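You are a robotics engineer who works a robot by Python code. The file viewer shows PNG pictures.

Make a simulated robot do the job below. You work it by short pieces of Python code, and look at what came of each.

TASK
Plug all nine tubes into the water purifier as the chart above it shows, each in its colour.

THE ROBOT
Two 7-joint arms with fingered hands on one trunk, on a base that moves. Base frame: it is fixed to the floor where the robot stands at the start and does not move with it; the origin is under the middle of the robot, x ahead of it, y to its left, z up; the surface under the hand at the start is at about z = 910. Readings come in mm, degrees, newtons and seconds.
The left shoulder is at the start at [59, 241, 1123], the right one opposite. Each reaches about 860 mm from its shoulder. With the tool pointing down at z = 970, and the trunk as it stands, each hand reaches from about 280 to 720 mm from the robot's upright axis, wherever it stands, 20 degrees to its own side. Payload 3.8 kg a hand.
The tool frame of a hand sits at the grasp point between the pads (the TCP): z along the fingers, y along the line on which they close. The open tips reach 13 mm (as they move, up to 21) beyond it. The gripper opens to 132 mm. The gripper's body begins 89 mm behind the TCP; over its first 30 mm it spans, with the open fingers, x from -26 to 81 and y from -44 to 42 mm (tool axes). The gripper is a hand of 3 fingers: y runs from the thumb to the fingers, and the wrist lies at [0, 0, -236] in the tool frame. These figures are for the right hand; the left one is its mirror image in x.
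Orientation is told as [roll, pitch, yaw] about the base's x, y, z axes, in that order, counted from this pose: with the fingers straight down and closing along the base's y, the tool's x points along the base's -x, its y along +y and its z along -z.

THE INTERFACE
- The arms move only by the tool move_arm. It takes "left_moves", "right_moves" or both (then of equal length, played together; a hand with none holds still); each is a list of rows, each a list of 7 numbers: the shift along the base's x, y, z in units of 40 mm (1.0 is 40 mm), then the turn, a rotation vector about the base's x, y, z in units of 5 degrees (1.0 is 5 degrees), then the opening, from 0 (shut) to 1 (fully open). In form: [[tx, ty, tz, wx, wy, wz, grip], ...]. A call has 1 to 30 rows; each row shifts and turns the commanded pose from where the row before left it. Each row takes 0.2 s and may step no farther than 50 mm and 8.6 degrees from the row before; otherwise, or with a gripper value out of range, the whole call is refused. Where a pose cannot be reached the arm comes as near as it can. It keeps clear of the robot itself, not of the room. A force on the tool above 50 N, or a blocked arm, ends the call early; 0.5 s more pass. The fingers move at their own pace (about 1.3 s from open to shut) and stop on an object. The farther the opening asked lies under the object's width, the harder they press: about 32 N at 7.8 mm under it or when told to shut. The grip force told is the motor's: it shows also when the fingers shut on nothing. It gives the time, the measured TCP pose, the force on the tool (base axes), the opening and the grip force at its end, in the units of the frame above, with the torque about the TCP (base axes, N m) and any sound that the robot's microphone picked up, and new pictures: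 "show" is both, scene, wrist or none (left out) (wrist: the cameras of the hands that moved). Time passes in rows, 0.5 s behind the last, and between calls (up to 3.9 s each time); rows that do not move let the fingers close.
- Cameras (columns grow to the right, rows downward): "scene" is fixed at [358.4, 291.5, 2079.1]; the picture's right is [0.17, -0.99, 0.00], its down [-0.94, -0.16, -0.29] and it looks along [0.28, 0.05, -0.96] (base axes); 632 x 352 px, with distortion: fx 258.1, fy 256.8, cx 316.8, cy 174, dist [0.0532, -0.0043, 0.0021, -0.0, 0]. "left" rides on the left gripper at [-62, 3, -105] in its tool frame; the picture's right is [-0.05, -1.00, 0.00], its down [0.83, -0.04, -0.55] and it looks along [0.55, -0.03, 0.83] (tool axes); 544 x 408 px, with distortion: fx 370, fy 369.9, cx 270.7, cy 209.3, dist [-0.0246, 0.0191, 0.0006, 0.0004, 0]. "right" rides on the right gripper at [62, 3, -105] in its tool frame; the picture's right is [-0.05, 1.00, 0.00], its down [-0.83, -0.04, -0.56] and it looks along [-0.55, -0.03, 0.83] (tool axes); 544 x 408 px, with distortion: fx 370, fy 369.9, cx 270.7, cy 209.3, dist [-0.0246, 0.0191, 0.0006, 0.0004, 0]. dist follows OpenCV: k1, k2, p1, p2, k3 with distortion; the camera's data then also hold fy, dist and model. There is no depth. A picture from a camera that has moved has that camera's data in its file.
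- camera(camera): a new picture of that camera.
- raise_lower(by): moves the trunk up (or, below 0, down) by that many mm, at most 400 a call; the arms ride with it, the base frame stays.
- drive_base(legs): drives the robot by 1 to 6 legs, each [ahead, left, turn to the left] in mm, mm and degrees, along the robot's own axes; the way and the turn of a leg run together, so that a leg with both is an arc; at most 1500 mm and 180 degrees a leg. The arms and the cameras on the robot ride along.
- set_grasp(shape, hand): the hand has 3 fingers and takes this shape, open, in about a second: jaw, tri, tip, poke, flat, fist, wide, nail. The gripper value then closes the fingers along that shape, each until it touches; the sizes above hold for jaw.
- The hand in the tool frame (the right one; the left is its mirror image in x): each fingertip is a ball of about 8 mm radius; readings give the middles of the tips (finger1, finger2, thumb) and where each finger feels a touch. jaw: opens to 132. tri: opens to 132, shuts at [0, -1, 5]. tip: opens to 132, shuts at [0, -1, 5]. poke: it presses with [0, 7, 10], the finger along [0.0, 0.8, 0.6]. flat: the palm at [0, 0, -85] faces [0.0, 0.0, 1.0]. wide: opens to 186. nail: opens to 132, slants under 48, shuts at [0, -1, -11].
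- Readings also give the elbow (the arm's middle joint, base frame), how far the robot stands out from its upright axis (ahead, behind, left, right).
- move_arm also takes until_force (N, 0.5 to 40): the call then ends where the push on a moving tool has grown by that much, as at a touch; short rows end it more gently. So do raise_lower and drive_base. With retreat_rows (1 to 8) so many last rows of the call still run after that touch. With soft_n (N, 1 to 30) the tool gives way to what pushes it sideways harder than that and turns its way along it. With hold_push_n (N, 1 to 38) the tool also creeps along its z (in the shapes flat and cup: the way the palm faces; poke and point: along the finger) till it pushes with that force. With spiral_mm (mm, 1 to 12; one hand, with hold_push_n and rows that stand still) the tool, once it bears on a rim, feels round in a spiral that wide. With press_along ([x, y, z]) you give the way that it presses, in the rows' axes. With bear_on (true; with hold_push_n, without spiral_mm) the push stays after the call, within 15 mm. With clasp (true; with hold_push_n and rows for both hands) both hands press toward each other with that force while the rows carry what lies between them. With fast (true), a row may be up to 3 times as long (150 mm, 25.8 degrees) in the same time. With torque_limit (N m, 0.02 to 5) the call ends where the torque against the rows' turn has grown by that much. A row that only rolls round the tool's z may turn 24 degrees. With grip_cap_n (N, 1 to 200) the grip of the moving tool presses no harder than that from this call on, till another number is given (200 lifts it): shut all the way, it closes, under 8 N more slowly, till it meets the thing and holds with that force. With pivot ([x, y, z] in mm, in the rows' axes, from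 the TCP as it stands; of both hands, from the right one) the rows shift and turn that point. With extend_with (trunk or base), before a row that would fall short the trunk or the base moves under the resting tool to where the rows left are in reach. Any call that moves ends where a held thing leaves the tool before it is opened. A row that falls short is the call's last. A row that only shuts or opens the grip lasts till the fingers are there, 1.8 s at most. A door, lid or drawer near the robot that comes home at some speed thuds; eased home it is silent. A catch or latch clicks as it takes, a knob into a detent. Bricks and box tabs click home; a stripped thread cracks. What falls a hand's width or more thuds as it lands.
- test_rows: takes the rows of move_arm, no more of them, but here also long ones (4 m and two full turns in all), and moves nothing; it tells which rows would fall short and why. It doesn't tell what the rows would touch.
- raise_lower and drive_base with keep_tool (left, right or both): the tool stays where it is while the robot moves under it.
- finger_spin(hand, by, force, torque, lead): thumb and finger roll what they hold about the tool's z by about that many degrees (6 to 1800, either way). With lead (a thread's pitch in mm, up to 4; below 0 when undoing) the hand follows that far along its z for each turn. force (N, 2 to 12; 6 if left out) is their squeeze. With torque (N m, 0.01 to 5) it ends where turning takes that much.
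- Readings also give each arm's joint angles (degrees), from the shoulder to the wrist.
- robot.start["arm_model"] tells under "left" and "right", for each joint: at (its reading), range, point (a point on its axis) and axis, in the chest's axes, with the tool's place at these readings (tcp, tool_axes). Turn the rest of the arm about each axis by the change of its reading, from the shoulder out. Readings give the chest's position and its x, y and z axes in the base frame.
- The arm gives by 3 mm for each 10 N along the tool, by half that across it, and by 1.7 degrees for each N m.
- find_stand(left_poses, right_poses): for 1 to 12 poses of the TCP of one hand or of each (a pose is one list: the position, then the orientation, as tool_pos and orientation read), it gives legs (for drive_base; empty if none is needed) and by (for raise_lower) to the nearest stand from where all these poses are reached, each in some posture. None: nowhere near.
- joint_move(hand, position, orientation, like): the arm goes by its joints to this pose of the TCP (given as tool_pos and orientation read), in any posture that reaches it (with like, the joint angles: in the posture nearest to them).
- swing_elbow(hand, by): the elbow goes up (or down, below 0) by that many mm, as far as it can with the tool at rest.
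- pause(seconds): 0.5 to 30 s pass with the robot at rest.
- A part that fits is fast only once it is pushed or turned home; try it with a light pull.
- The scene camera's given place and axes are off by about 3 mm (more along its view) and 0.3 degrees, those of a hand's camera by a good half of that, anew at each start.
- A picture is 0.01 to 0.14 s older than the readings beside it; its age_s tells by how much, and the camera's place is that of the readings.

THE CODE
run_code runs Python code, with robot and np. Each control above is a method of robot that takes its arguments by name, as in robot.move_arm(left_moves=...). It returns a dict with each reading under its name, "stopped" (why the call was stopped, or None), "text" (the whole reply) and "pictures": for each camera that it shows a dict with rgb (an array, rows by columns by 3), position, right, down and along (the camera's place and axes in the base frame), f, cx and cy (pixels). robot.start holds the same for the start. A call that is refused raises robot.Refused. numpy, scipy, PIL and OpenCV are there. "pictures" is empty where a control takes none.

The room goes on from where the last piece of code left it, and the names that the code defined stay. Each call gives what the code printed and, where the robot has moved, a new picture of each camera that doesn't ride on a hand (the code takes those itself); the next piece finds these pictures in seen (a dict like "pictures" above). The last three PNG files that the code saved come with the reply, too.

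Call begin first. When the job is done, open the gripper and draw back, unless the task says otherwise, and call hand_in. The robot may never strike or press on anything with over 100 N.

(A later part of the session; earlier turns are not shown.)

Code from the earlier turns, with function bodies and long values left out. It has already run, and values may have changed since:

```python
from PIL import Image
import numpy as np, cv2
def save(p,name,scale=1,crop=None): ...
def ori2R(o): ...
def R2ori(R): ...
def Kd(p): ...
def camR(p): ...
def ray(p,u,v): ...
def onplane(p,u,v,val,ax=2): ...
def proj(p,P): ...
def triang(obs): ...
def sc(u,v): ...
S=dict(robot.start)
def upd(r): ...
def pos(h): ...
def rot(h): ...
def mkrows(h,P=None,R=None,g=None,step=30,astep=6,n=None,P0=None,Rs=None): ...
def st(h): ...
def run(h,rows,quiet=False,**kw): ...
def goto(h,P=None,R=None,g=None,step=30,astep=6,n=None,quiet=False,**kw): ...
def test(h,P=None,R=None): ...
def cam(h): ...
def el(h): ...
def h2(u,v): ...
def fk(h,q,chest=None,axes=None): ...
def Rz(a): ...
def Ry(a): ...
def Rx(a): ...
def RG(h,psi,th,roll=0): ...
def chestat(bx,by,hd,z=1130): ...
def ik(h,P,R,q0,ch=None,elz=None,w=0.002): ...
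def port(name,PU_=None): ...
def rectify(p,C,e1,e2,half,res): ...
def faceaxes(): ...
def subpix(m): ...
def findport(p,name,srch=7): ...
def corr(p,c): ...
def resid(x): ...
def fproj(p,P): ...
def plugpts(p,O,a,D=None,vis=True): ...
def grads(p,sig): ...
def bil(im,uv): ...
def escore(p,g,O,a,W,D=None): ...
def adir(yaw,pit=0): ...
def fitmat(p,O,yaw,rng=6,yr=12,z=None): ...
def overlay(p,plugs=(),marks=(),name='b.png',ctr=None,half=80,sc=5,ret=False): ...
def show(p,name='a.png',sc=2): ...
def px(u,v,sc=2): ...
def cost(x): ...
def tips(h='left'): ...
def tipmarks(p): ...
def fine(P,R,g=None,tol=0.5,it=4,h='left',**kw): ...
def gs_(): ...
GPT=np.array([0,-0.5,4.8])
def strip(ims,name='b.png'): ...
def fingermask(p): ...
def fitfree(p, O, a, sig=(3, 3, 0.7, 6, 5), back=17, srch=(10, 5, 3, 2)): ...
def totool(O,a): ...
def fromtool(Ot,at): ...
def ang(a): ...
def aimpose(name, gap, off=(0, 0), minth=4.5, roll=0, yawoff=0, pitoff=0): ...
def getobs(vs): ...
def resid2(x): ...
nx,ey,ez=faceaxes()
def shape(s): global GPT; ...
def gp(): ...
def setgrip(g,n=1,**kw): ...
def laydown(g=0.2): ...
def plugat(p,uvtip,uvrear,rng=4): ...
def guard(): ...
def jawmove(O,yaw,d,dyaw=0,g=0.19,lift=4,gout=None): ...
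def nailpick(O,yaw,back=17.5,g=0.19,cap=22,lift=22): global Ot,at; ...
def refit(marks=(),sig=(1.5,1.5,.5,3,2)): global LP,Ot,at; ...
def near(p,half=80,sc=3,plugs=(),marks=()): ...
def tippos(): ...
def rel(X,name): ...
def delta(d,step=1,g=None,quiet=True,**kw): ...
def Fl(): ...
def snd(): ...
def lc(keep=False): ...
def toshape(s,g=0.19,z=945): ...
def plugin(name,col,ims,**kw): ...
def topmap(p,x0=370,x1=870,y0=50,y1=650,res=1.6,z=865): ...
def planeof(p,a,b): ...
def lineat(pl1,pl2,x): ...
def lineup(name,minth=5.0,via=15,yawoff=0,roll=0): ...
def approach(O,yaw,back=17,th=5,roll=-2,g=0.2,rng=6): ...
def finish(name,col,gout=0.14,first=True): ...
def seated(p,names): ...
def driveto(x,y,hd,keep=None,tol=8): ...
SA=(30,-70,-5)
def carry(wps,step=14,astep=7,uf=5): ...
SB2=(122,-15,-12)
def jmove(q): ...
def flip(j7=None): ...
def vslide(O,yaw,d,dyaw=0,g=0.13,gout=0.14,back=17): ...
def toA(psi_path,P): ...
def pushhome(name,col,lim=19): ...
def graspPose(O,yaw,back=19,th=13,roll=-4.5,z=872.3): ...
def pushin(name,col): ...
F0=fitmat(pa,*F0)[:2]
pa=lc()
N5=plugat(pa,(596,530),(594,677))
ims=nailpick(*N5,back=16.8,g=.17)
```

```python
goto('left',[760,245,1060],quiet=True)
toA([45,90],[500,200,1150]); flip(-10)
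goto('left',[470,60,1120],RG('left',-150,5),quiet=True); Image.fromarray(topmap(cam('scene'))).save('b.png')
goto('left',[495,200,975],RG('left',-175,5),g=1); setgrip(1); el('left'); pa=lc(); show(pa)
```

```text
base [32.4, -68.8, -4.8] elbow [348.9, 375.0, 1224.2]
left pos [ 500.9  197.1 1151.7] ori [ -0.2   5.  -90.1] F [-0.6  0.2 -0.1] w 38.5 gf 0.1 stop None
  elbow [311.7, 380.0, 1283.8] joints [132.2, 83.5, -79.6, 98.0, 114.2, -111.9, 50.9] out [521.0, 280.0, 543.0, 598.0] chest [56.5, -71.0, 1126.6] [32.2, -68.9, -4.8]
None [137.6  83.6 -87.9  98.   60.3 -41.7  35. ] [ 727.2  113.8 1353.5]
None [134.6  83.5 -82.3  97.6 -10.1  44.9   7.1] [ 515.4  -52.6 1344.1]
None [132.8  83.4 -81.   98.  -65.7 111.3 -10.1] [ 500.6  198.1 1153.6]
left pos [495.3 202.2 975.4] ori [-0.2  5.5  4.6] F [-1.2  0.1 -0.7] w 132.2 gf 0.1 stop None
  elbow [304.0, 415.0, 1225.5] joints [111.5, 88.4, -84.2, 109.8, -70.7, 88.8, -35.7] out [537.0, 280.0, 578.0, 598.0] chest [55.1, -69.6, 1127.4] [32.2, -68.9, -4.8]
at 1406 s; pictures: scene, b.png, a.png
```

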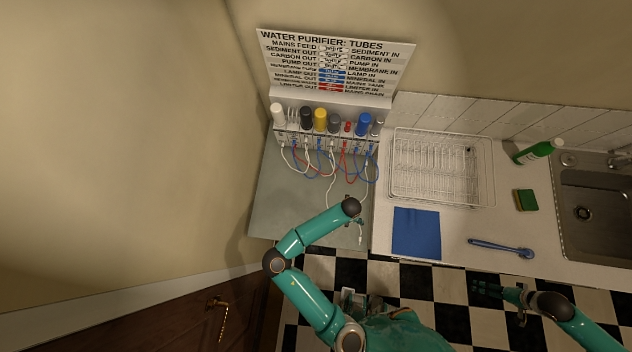

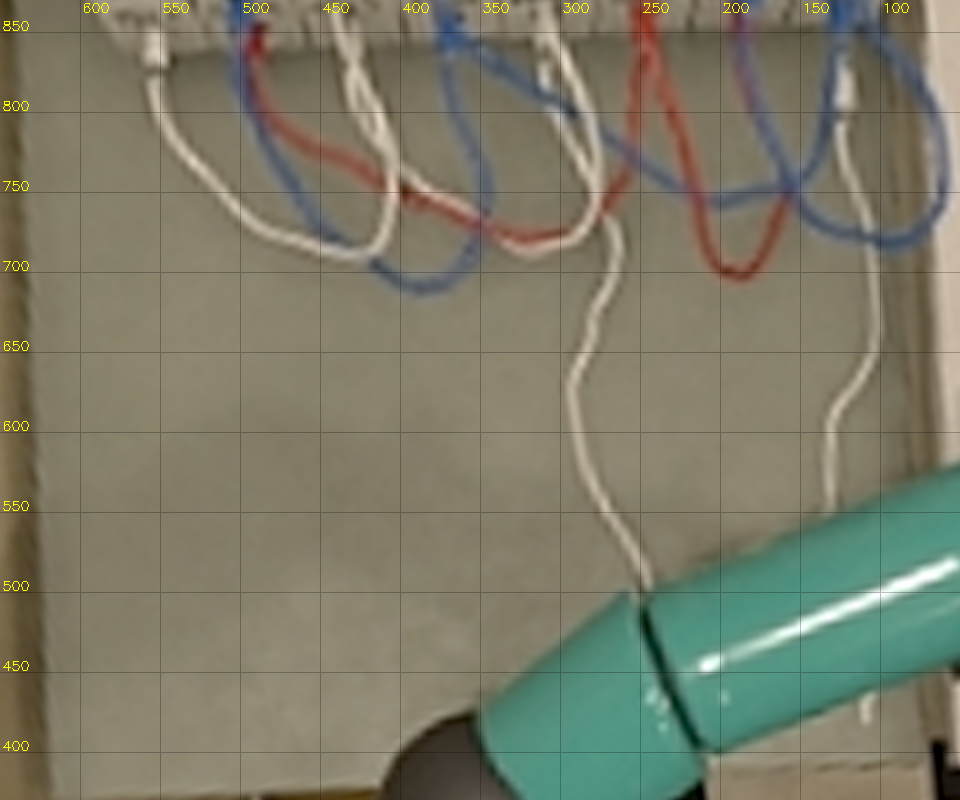

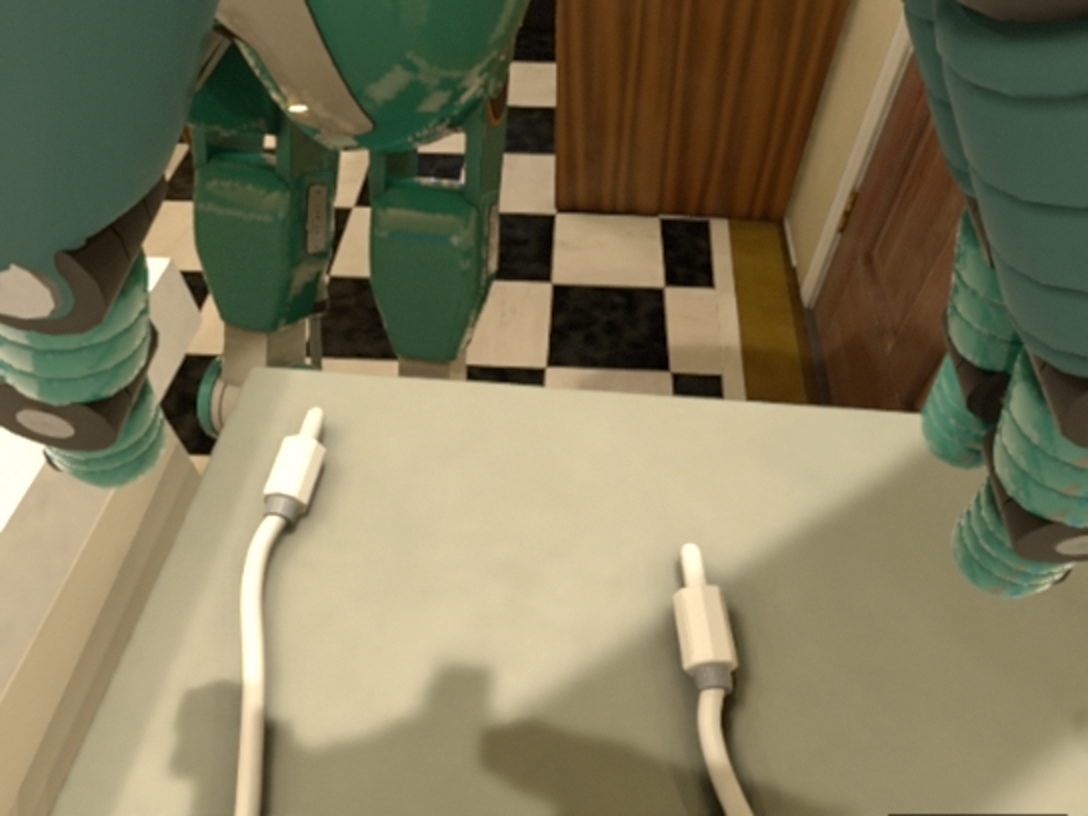

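```python
N6=plugat(pa,(689,543),(714,690)); N8=plugat(pa,(317,408),(278,522)); setgrip(.18)
ims=nailpick(*N6,back=16.8,g=.18)
if ims:
    strip(ims,'a.png')
    ok=carry([(535,225,945,-135),(605,190,995,-90),(680,185,1025,-45)],step=18)
    if ok: driveto(*SB2,keep='left'); ok=carry([(770,188,1025,-12),(803,188,1012,-5)])
    if ok: ok=plugin('6T','white',[refit(sig=(2,2,.5,4,2))],via=4)
```

```text
plug [467.5 243.9 868.2] -169.7 0.239 len 44.7
plug [432.5 110.2 868.2] -177.3 0.217 len 46.1
fit [467.9 244.4 868.2] -169.2 0.22
fit [470.3 244.2 868.2] -169.6 0.217
gp [487.3 245.1 868.4] [0.6, 0.2, 1.0] [[-15.8, 14.8, -3.1], None, None]
closed [ 1.1 -0.   0.   6.8 -0. ] 59 [18.3 -3.2 -9.8] [ 99.  -11.7   7.8]
left pos [485.  246.6 876.4] ori [ 1.7  4.8 10.7] F [ 0.5 -0.8  0.7] w 6.5 gf 16.3 stop None
  tips [[-12.1, 8.5, -11.1], [11.9, 12.0, -11.2], [-0.5, -13.4, -13.1]] touch [[-7.3, 5.7, -10.5], [10.8, 6.0, -9.8], [1.0, -6.3, -12.6]] T [0.03, 0.0, 0.02]
refit [-0.3 -0.6 -0.1  2.4  0. ] 57 [18.  -3.3 -9.7] [ 98.4 -15.9   7.5]
 at [536.7 225.3 946.3] F [-0.5, 0.4, 0.4] w 6.5 gf 15.3 j [-73.2  82.   -4.3] el [310.7, 411.7, 1204.6]  []
 at [604.8 191.  993.2] F [-0.8, -0.4, 0.4] w 6.1 gf 15.3 j [-72.6  85.3  38.2] el [350.1, 370.8, 1219.6]  []
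 at [ 680.6  185.  1027.9] F [-0.1, 0.9, -0.3] w 6.1 gf 15.3 j [-71.2  87.2  73.4] el [389.9, 317.0, 1228.0]  []
base [119.9, -15.5, -11.9] elbow [457.9, 412.2, 1246.6]
 at [ 771.   186.7 1025.6] F [0.2, 0.0, -0.2] w 6.1 gf 15.6 j [-74.6  85.9 117.5] el [506.4, 356.3, 1237.4]  []
 at [ 803.5  187.5 1012.6] F [0.2, 0.1, 0.5] w 5.6 gf 15.6 j [-75.1  85.3 119. ] el [523.6, 332.9, 1228.4]  []
refit [0.1 0.4 0.  0.4 1.6] 54 [ 18.   -3.9 -10.2] [ 98.5 -16.6   4.7]
refit [-0.  -0.3  0.1  0.8  0.2] 51 [ 18.   -3.8 -10.3] [ 98.3 -18.    4.3]
refit [-0.1  0.  -0.  -0.   0. ] 48 [ 17.9  -3.8 -10.3] [ 98.3 -18.    4.3]
6T score 0.85 port [ 0.  -0.4 -0.1] tip [-10.   -0.1   0.8] axis [3.  2.3]
 in [ 5.5 -0.4  1.8] [-3.7  0.6 -0.5] 
   [ 7.  -1.2  2.3] [-5.4  0.4 -0.9] [0.02, -0.05, 0.04] 4.9  []
   [6.6 1.1 1. ] [-7.7 -0.   1.1] [-0.03, -0.09, 0.01] 4.9  []
   [ 9.  -0.6  0.8] [-11.7   0.2   0.8] [-0.04, -0.11, 0.01] 4.9  []
   [10.   0.5  2.5] [-13.3   1.1   2.5] [-0.01, -0.14, 0.0] 5.0  []
   [12.7 -0.3  1.4] [-10.8   0.1  -0.2] [0.02, -0.06, 0.0] 4.9  ['heard: snap']
 pull [4.8 1.1 3.7] moved 0.0 []
left pos [ 805.6  190.4 1020.8] ori [  0.1   4.9 172.7] F [0.7 0.4 0.2] w 19.5 gf 0.0 stop None
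OK {'0B': 'white', '1B': 'red', '2B': 'white', '3B': 'blue', '7B': 'blue', '6B': 'red', '4B': 'white', '5B': 'red', '1M': 'blue', '3T': 'blue', '4T': 'white', '2T': 'white', '6M': 'blue', '7T': 'blue', '5T': 'red', '6T': 'white'}
at 1456 s; pictures: scene, a.png, b.png
```

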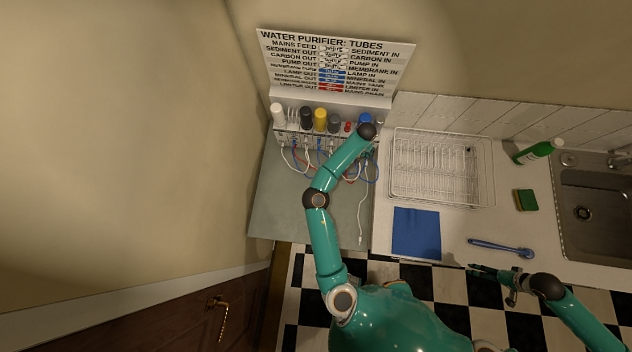

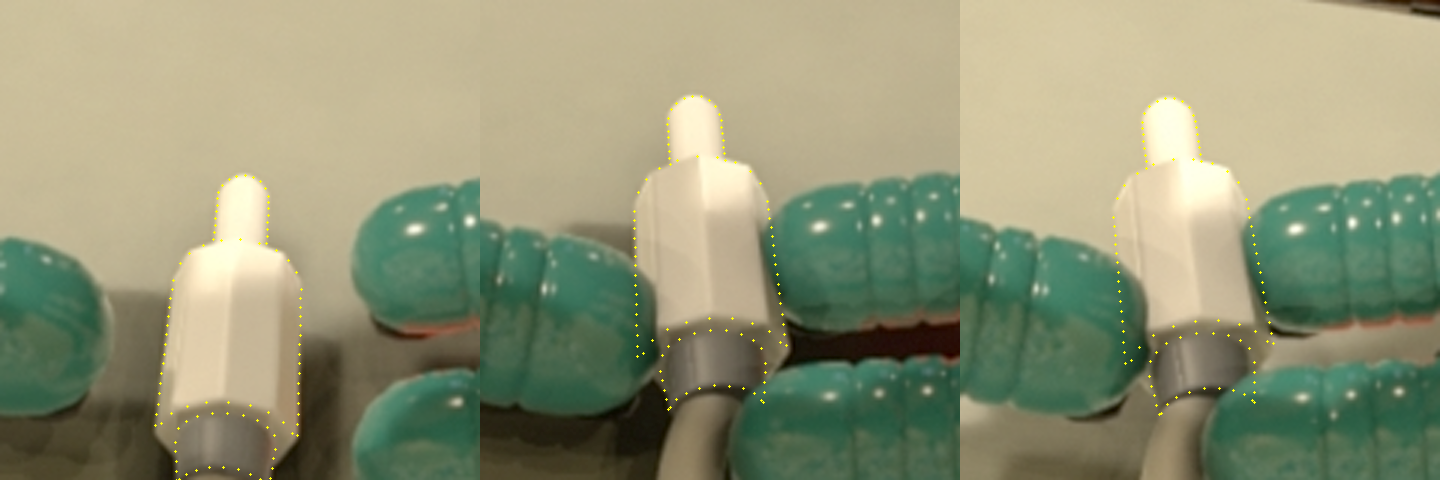

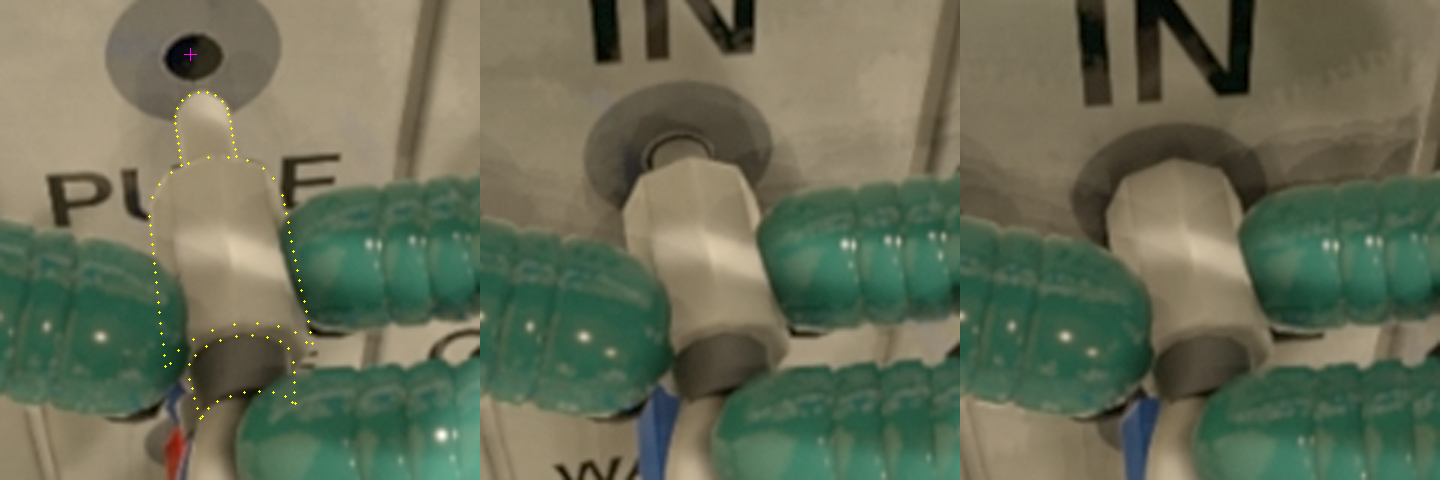

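```python
goto('left',[765,200,1060],quiet=True)
toA([-45,-90],[460,170,975]); toshape('jaw',1); pa=lc(); N8=fitmat(pa,*N8)[:2]; print(N8); show(pa)
setgrip(.1)
O,y=N8; R=RG('left',y+90,0,0); FG=np.array([0,14,5.]); C=O-adir(y)*11
goto('left',C+[0,0,50]-R@FG,R,quiet=True)
fine(C+[0,0,22]-R@FG,R,step=5,until_force=3); pa=lc(); print(tips()); 
O,y,s_=fitmat(pa,O,y,rng=3); print(O,y,s_); C=O-adir(y)*11
fine(C+[0,0,14]-R@FG,R,step=3,until_force=3)
goto('left',C+[0,0,0]-R@FG,R,step=1,until_force=2); print(tips(),S.get('left_touch'))
show(lc(),'b.png')
```

```text
base [32.5, -66.7, -5.3] elbow [358.6, 346.0, 1260.1]
left pos [460.  169.9 974.2] ori [-0.1  4.7 90.2] F [-0.1 -0.1 -0.1] w 38.9 gf 0.1 stop None
  elbow [280.9, 425.3, 1233.4] joints [114.1, 94.0, -86.4, 123.6, -72.0, 79.4, 58.0] out [481.0, 280.0, 590.0, 598.0] chest [55.7, -70.8, 1129.5] [32.2, -66.8, -5.3]
(array([432.4, 109.1, 868.2]), np.float64(-177.33344571626685))
left pos [456.2 109.4 896.4] ori [-0.2 -0.3 92.6] F [-0.4  0.3  0. ] w 13.8 gf 0.0 stop None
[[441.1 120.7 891.3]
 [442.8  97.2 891. ]
 [471.5 110.2 891.7]]
[427.2 113.  868.2] -179.01808916699292 0.13585165184506226
left pos [452.2 114.2 887.4] ori [-0.3  0.3 92.6] F [ 0.2 -0.5 -0.6] w 13.2 gf 0.1 stop None
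left pos [451.9 112.9 884.1] ori [-0.3  0.3 92.6] F [-0.2 -0.1  3. ] w 12.4 gf 0.1 stop stopped in row 5 (left hand): the force on the tool changed by as much as was asked; the commanded pose now lies on the row's line, as far along as the tool got
[[437.5 124.3 879.1]
 [438.8 100.  878.6]
 [466.9 113.8 879.8]] [[-7.1, 12.9, 14.5], [7.1, 12.7, 15.3], None]
at 1476 s; pictures: scene, a.png, b.png
```

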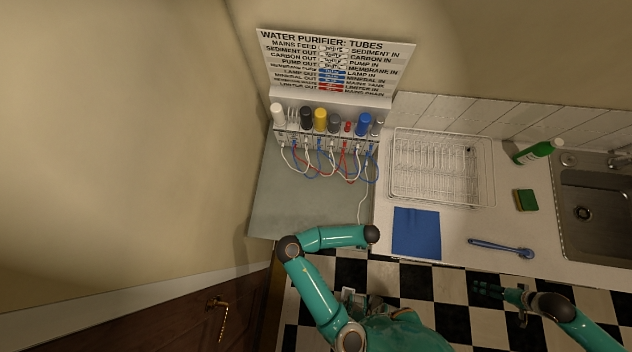

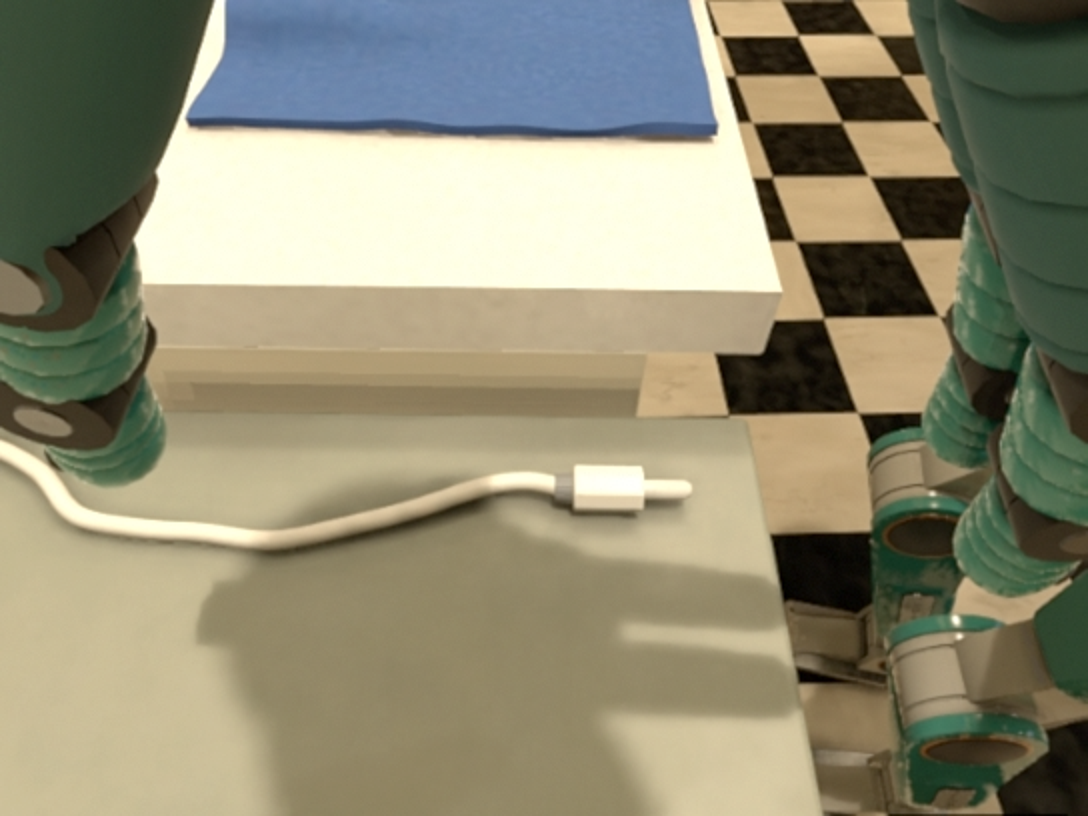

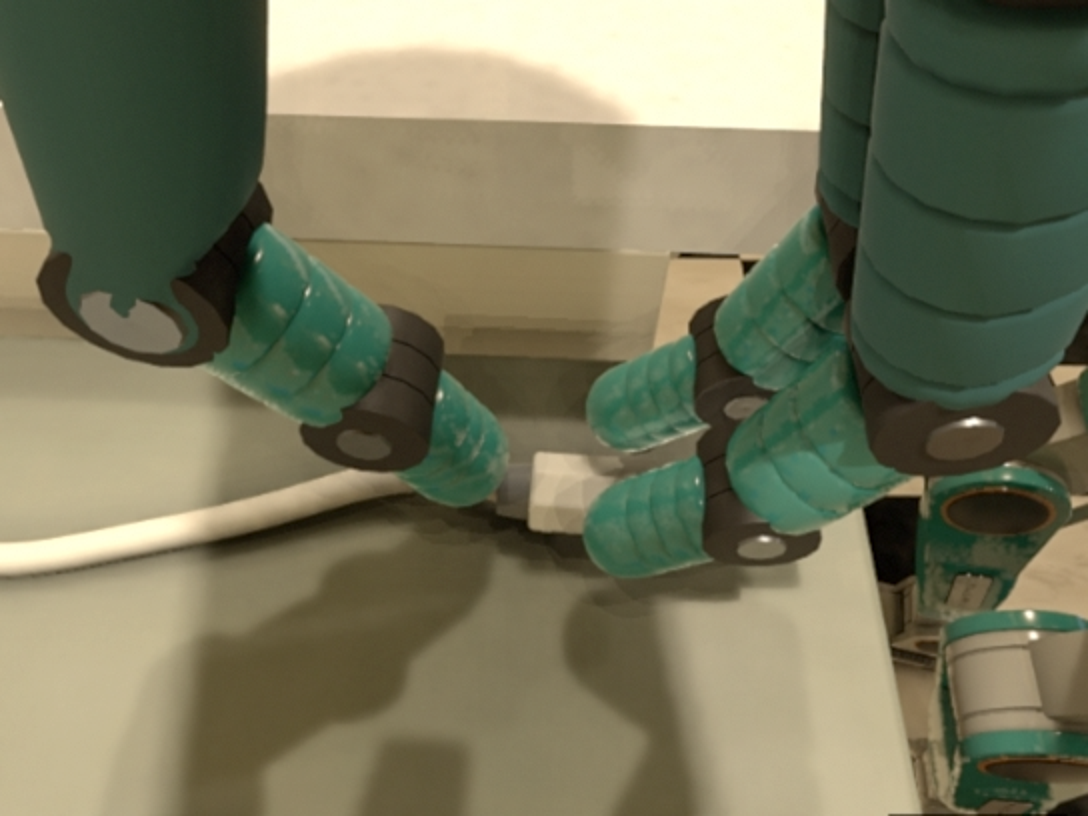

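```python
run('left',mkrows('left',pos('left')+[4,45,0],step=3),hold_push_n=1.5); print(tips())
delta(ez*15,step=4); delta(ez*50,step=15)
goto('left',[470,165,960],RG('left',-175,5),quiet=True); toshape('nail',1); pa=lc(); show(pa)
```

```text
left pos [454.  157.6 884.6] ori [-0.2  0.1 92.5] F [ 0.7 -0.5  1.4] w 12.8 gf 0.1 stop None
[[438.8 169.4 879.2]
 [440.9 144.7 879.1]
 [469.  158.4 880.3]]
at 1487 s; pictures: scene, a.png
```

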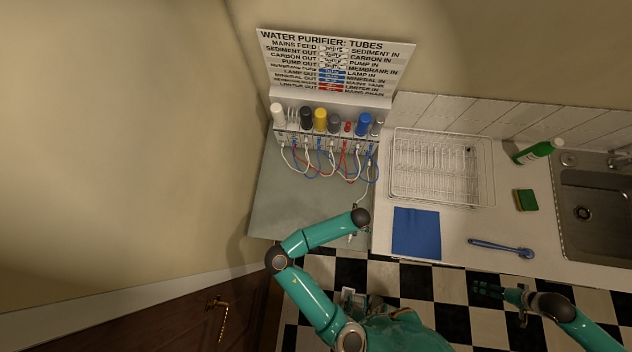

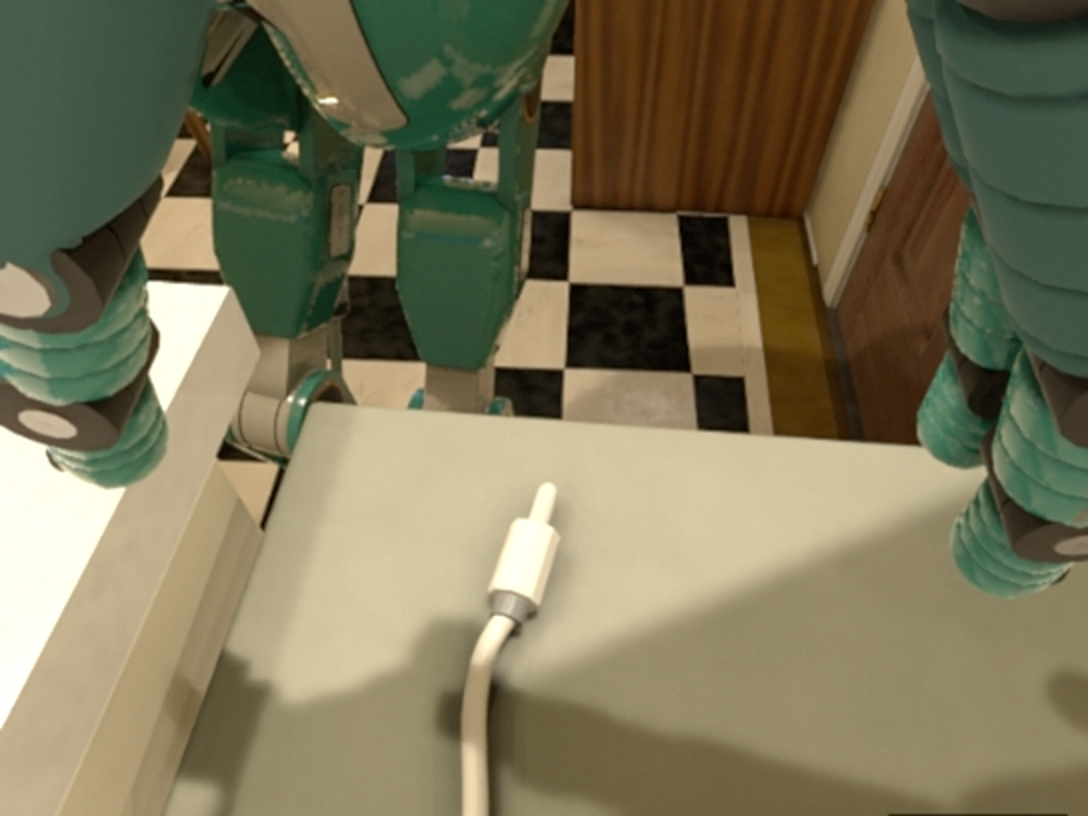

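```python
N8=plugat(pa,(548,483),(507,622)); setgrip(.18)
ims=nailpick(*N8,back=16.5,g=.18)
if ims:
    strip(ims)
    ok=carry([(430,160,910,180)])
    r=upd(robot.drive_base(legs=[[-140,0,0]],until_force=4)); print(r['stopped']); st('left'); el('left')
    save(cam('scene'),'a.png',7,(265,135,405,275))
```

```text
plug [436.9 156.7 868.2] 173.0 0.207 len 45.0
fit [437.4 156.6 868.2] 172.7 0.202
fit [438.1 156.6 868.2] 172.5 0.211
gp [454.7 154.  869.7] [0.1, -0.3, 0.8] [[-16.1, 15.2, -2.5], None, None]
closed [0.9 0.8 0.  4.8 0.5] 58 [17.2 -2.9 -9.6] [99.3 -8.6  7.5]
left pos [454.3 157.4 876.4] ori [ 2.1  4.7 -7.4] F [-0.3 -0.4 -0.9] w 7.1 gf 15.5 stop None
  tips [[-11.9, 10.0, -10.4], [12.8, 10.7, -11.2], [0.2, -14.5, -13.7]] touch [[-8.1, 5.4, -11.7], [10.6, 6.2, -9.9], [0.9, -7.1, -11.1]] T [0.01, 0.01, -0.01]
refit [-0.1 -0.3 -0.   1.8  0.8] 57 [17.1 -3.1 -9.8] [ 99.1 -11.7   6. ]
 at [429.9 157.8 910.6] F [-0.8, 0.7, 0.2] w 7.1 gf 15.3 j [-80.5  78.2 -23.1] el [312.2, 417.0, 1205.5]  []
None
left pos [291.2 171.9 898.1] ori [0.1 5.  0.3] F [ 0.4 -0.1 -0.2] w 7.1 gf 15.2 stop None
  elbow [174.2, 427.3, 1203.2] joints [101.5, 87.3, -84.2, 127.5, -80.4, 78.2, -23.3] out [471.0, 280.0, 580.0, 598.0] chest [-84.4, -58.4, 1130.8] [-105.6, -54.0, -5.4]
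at 1507 s; pictures: scene, b.png, a.png
```

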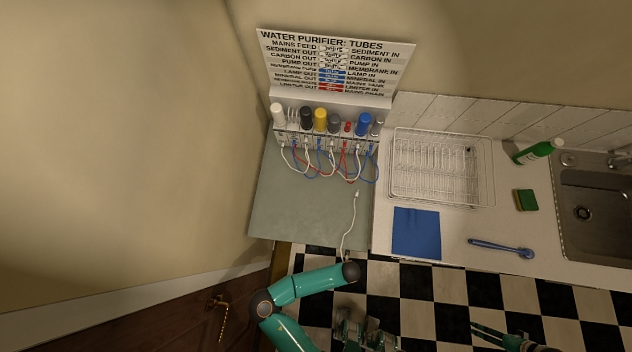

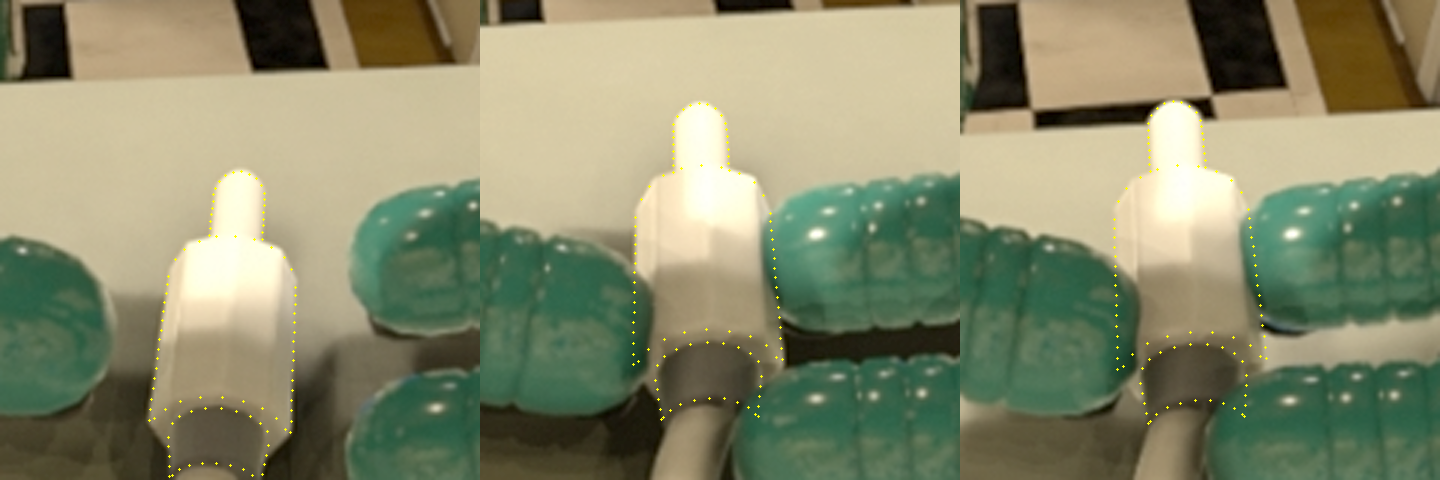

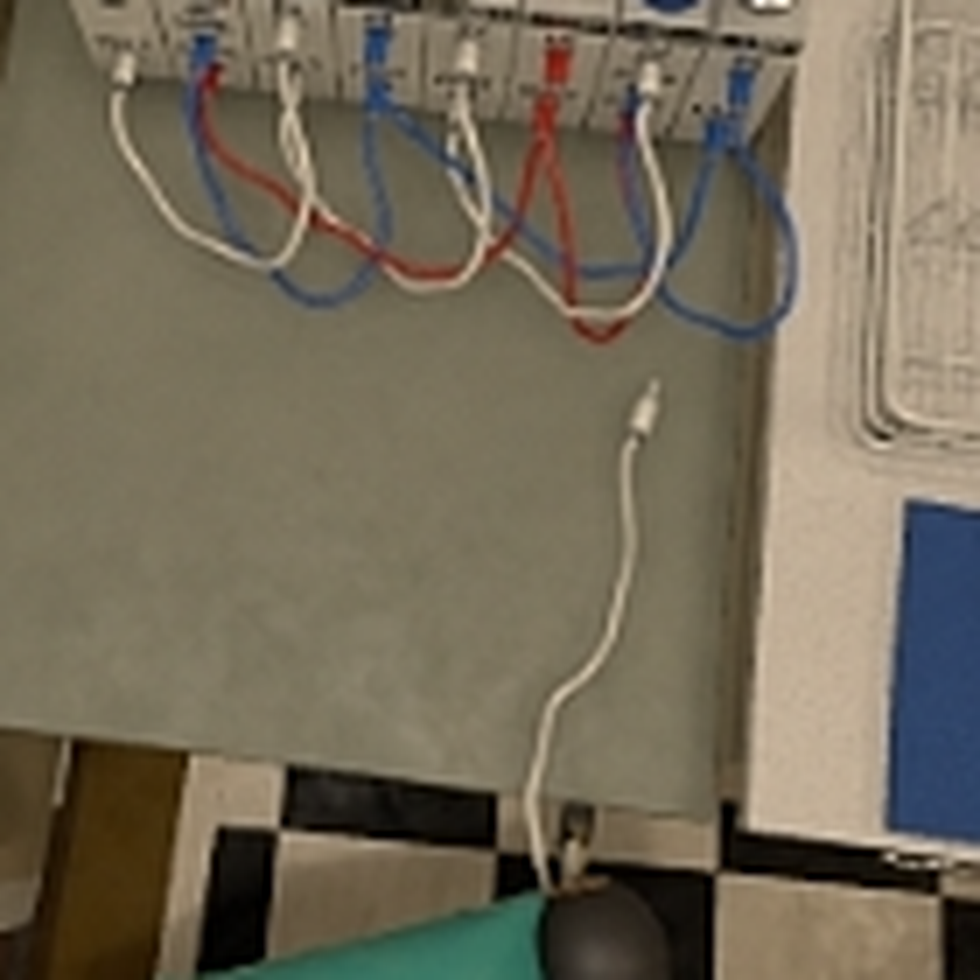

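```python
ok=carry([(340,220,940,170),(420,290,930,160)],step=18)
driveto(*SA,keep='left')
R=RG('left',160,5,-2); goto('left',np.array([440,300,900])-R@GPT,R,quiet=True)
laydown(.19)
goto('left',[520,230,990],RG('left',-100,5),g=.5,quiet=True); goto('left',[605,160,975],RG('left',-10,5),g=.7); el('left')
pa=lc(); show(pa)
```

```text
at [339.6 217.8 939.3] F [-0.6, -0.1, -1.1] w 7.0 gf 15.5 j [-76.5  83.9 -47.2] el [159.7, 432.5, 1210.8]  []
 at [420.1 291.1 929. ] F [-0.8, 0.3, -0.1] w 7.0 gf 15.5 j [-78.2  85.3 -76.5] el [177.1, 425.2, 1197.6]  []
base [35.6, -71.9, -5.3] elbow [205.4, 455.7, 1223.7]
left pos [439.5 303.7 903.8] ori [  2.    4.7 -19.9] F [ 0.  -0.3  0.1] w 25.7 gf 0.1 stop None
left pos [606.3 160.2 976. ] ori [  0.1   4.9 170.2] F [-1.   0.1  0.5] w 91.0 gf 0.0 stop None
  elbow [359.9, 361.0, 1200.7] joints [104.7, 74.2, -75.1, 92.6, -82.4, 86.9, 127.4] out [588.0, 280.0, 534.0, 598.0] chest [53.9, -73.3, 1131.8] [35.4, -71.9, -5.3]
at 1534 s; pictures: scene, a.png
```

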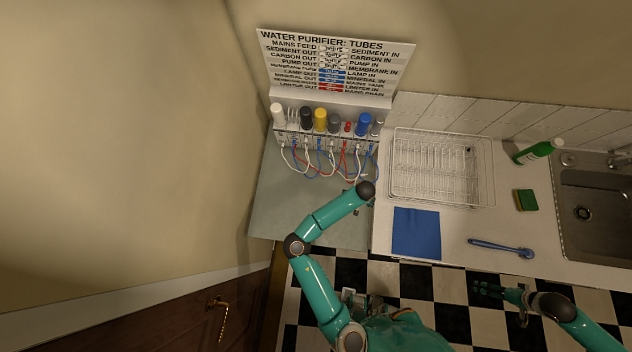

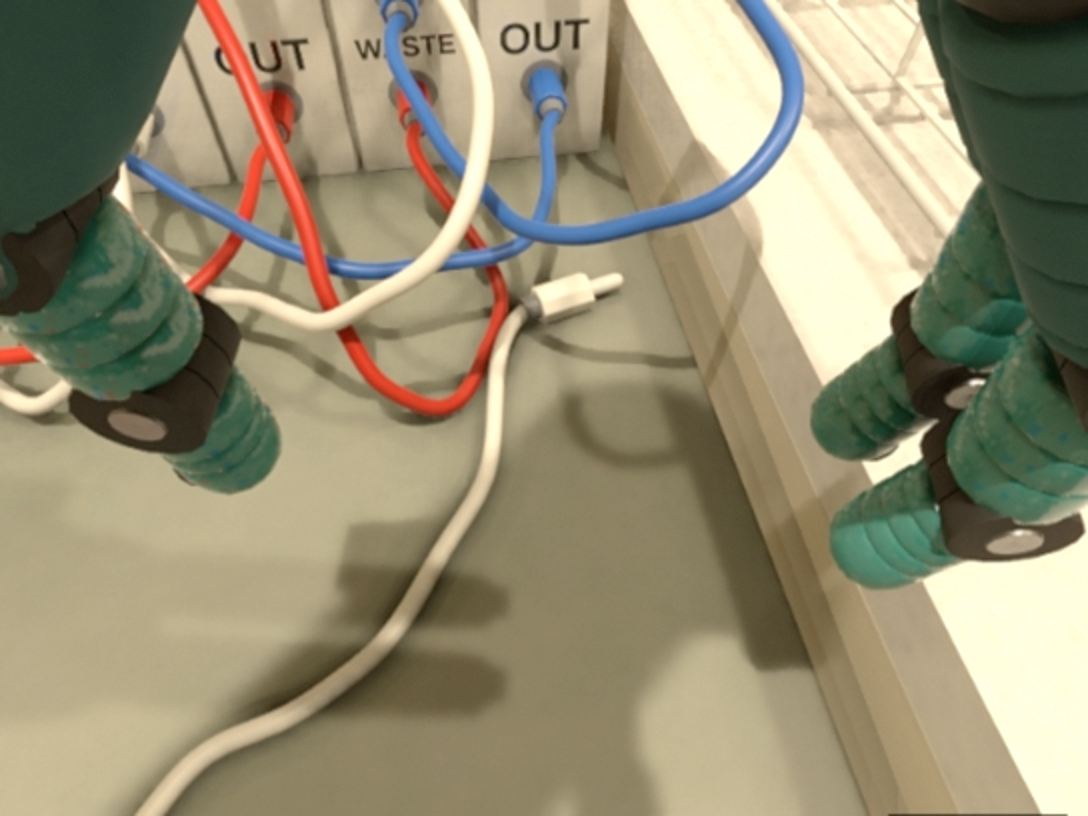

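```python
goto('left',[520,230,990],RG('left',-100,5),quiet=True); goto('left',[455,295,965],RG('left',-200,5),g=.7,quiet=True)
pa=lc(); N8=fitmat(pa,[423,310],165,rng=9,yr=24); print(N8); overlay(pa,[(N8[0],adir(N8[1]))],name='c.png',half=70,sc=4); N8=N8[:2]; setgrip(.18)
ims=nailpick(*N8,back=16.5,g=.18)
if ims:
    strip(ims)
    ok=carry([(430,270,910,170)])
    r=upd(robot.drive_base(legs=[[-140,-20,0]],until_force=4)); print(r['stopped']); st('left'); el('left')
    ok=carry([(310,350,915,160),(345,450,915,145),(400,505,915,135)],step=18)
    save(cam('scene'),'a.png',7,(245,135,385,275))
```

```text
(array([422.2, 308.3, 868.2]), np.float64(162.75437666435604), np.float64(0.22363060138263893))
fit [422.3 306.6 868.2] 163.3 0.266
fit [423.6 307.5 868.2] 163.5 0.255
gp [438.  302.3 868.9] [-0.6, 0.3, 1.2] [[-16.3, 14.4, -3.2], None, None]
closed [ 1.  -0.1  0.1  2.4  0.4] 61 [16.8 -1.7 -9.4] [99.6 -4.5  7.5]
left pos [437.7 303.7 878.7] ori [  1.8   4.9 -16.5] F [ 0.8 -0.2 -1. ] w 7.0 gf 14.8 stop None
  tips [[-11.5, 10.7, -10.8], [12.7, 12.3, -10.6], [-0.2, -13.5, -11.5]] touch [[-8.4, 4.8, -10.1], [10.9, 6.7, -10.3], [-0.2, -7.3, -10.8]] T [-0.03, -0.01, 0.02]
refit [-0.7 -0.1 -0.1  1.4  0.7] 53 [16.2 -2.  -9.6] [99.6 -6.9  6.3]
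 at [431.5 268.4 910.6] F [0.3, -0.4, 0.7] w 6.4 gf 15.6 j [-80.5  79.5 -54.3] el [231.1, 455.2, 1209.3]  []
None
left pos [286.9 262.5 898.6] ori [  0.1   5.1 -10. ] F [ 0.  -0.8  0.1] w 6.4 gf 15.9 stop None
  elbow [85.5, 447.5, 1207.5] joints [80.1, 101.3, -68.3, 122.1, -80.5, 79.4, -54.4] out [466.0, 280.0, 618.0, 598.0] chest [-92.0, -81.0, 1135.2] [-110.2, -77.5, -5.2]
 at [310.9 350.8 915. ] F [-0.8, -0.5, -0.4] w 6.4 gf 15.4 j [-78.1  78.8 -82.3] el [61.4, 451.9, 1219.1]  []
 at [343.6 449.7 914.4] F [-0.8, 0.0, 0.1] w 6.4 gf 15.0 j [ -77.3   79.2 -115.7] el [68.9, 453.3, 1208.4]  []
 at [397.2 506.2 915.6] F [-0.6, 0.8, -0.1] w 6.4 gf 15.1 j [ -79.2   84.6 -140.2] el [122.9, 436.0, 1177.0]  []
at 1573 s; pictures: scene, c.png, b.png, a.png
```

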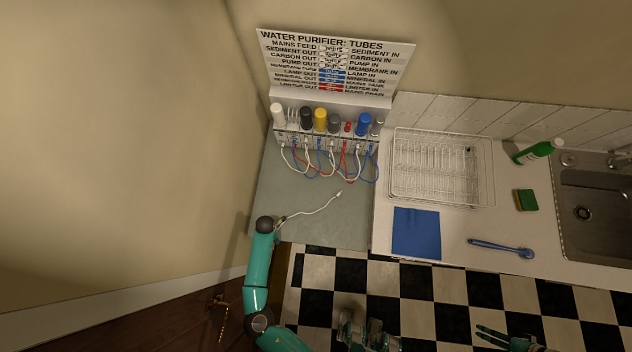

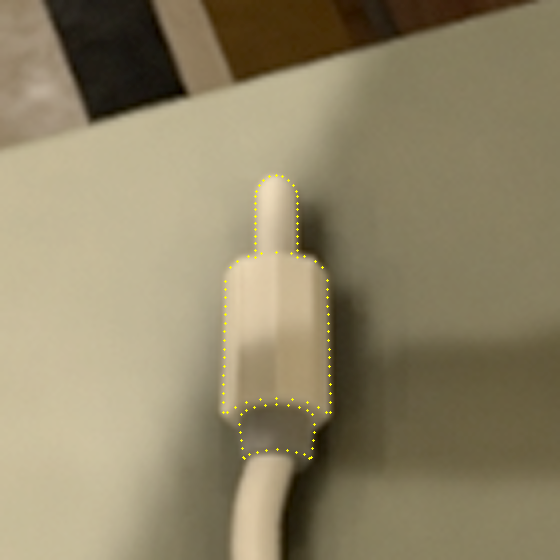

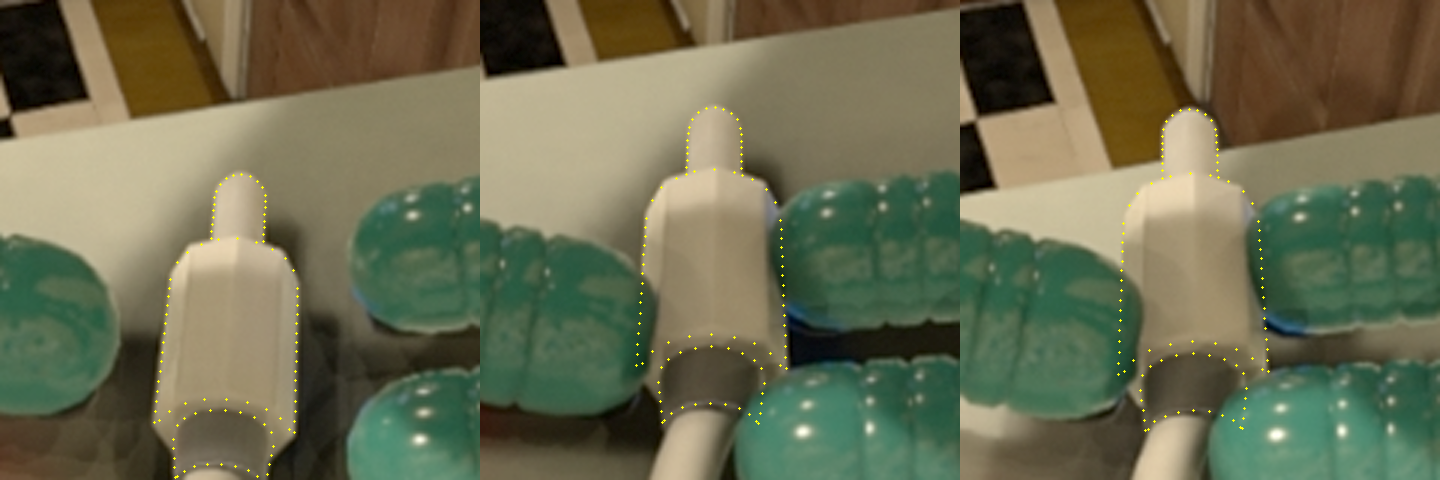

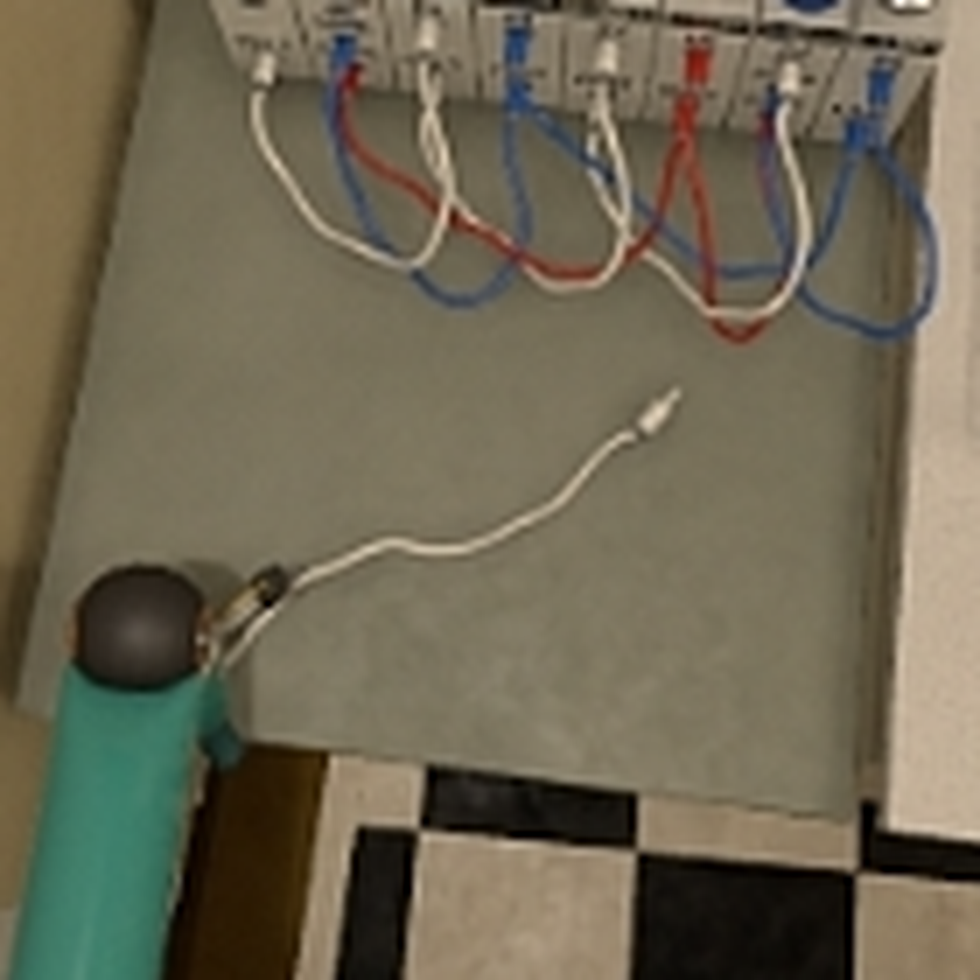

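```python
ok=carry([(430,532,905,130)])
R=RG('left',130,5,-2); goto('left',gp()-R@GPT,R,quiet=True)
laydown(.19)
goto('left',[430,400,1000],RG('left',-170,5),g=.5,quiet=True)
driveto(*SA)
goto('left',[580,300,990],RG('left',-100,5),quiet=True); goto('left',[600,268,965],RG('left',-40,5),g=.7); el('left')
pa=lc(); show(pa)
```

```text
at [432.1 532.3 906.7] F [0.0, 0.6, 0.2] w 6.4 gf 15.7 j [ -82.7   85.7 -154.7] el [165.1, 413.1, 1158.4]  []
left pos [432.8 532.1 904.8] ori [  1.6   4.9 -50.2] F [ 0.1 -0.2 -0.7] w 24.3 gf 0.1 stop None
base [29.9, -71.1, -4.8] elbow [294.2, 425.9, 1192.1]
left pos [600.3 268.9 964.1] ori [  0.2   5.  139.4] F [0.1 0.1 0.3] w 90.3 gf 0.0 stop None
  elbow [315.9, 411.3, 1185.6] joints [96.9, 85.4, -68.8, 88.2, -79.6, 87.0, 80.5] out [590.0, 280.0, 573.0, 598.0] chest [53.1, -74.0, 1123.8] [30.1, -71.1, -4.8]
at 1592 s; pictures: scene, a.png
```

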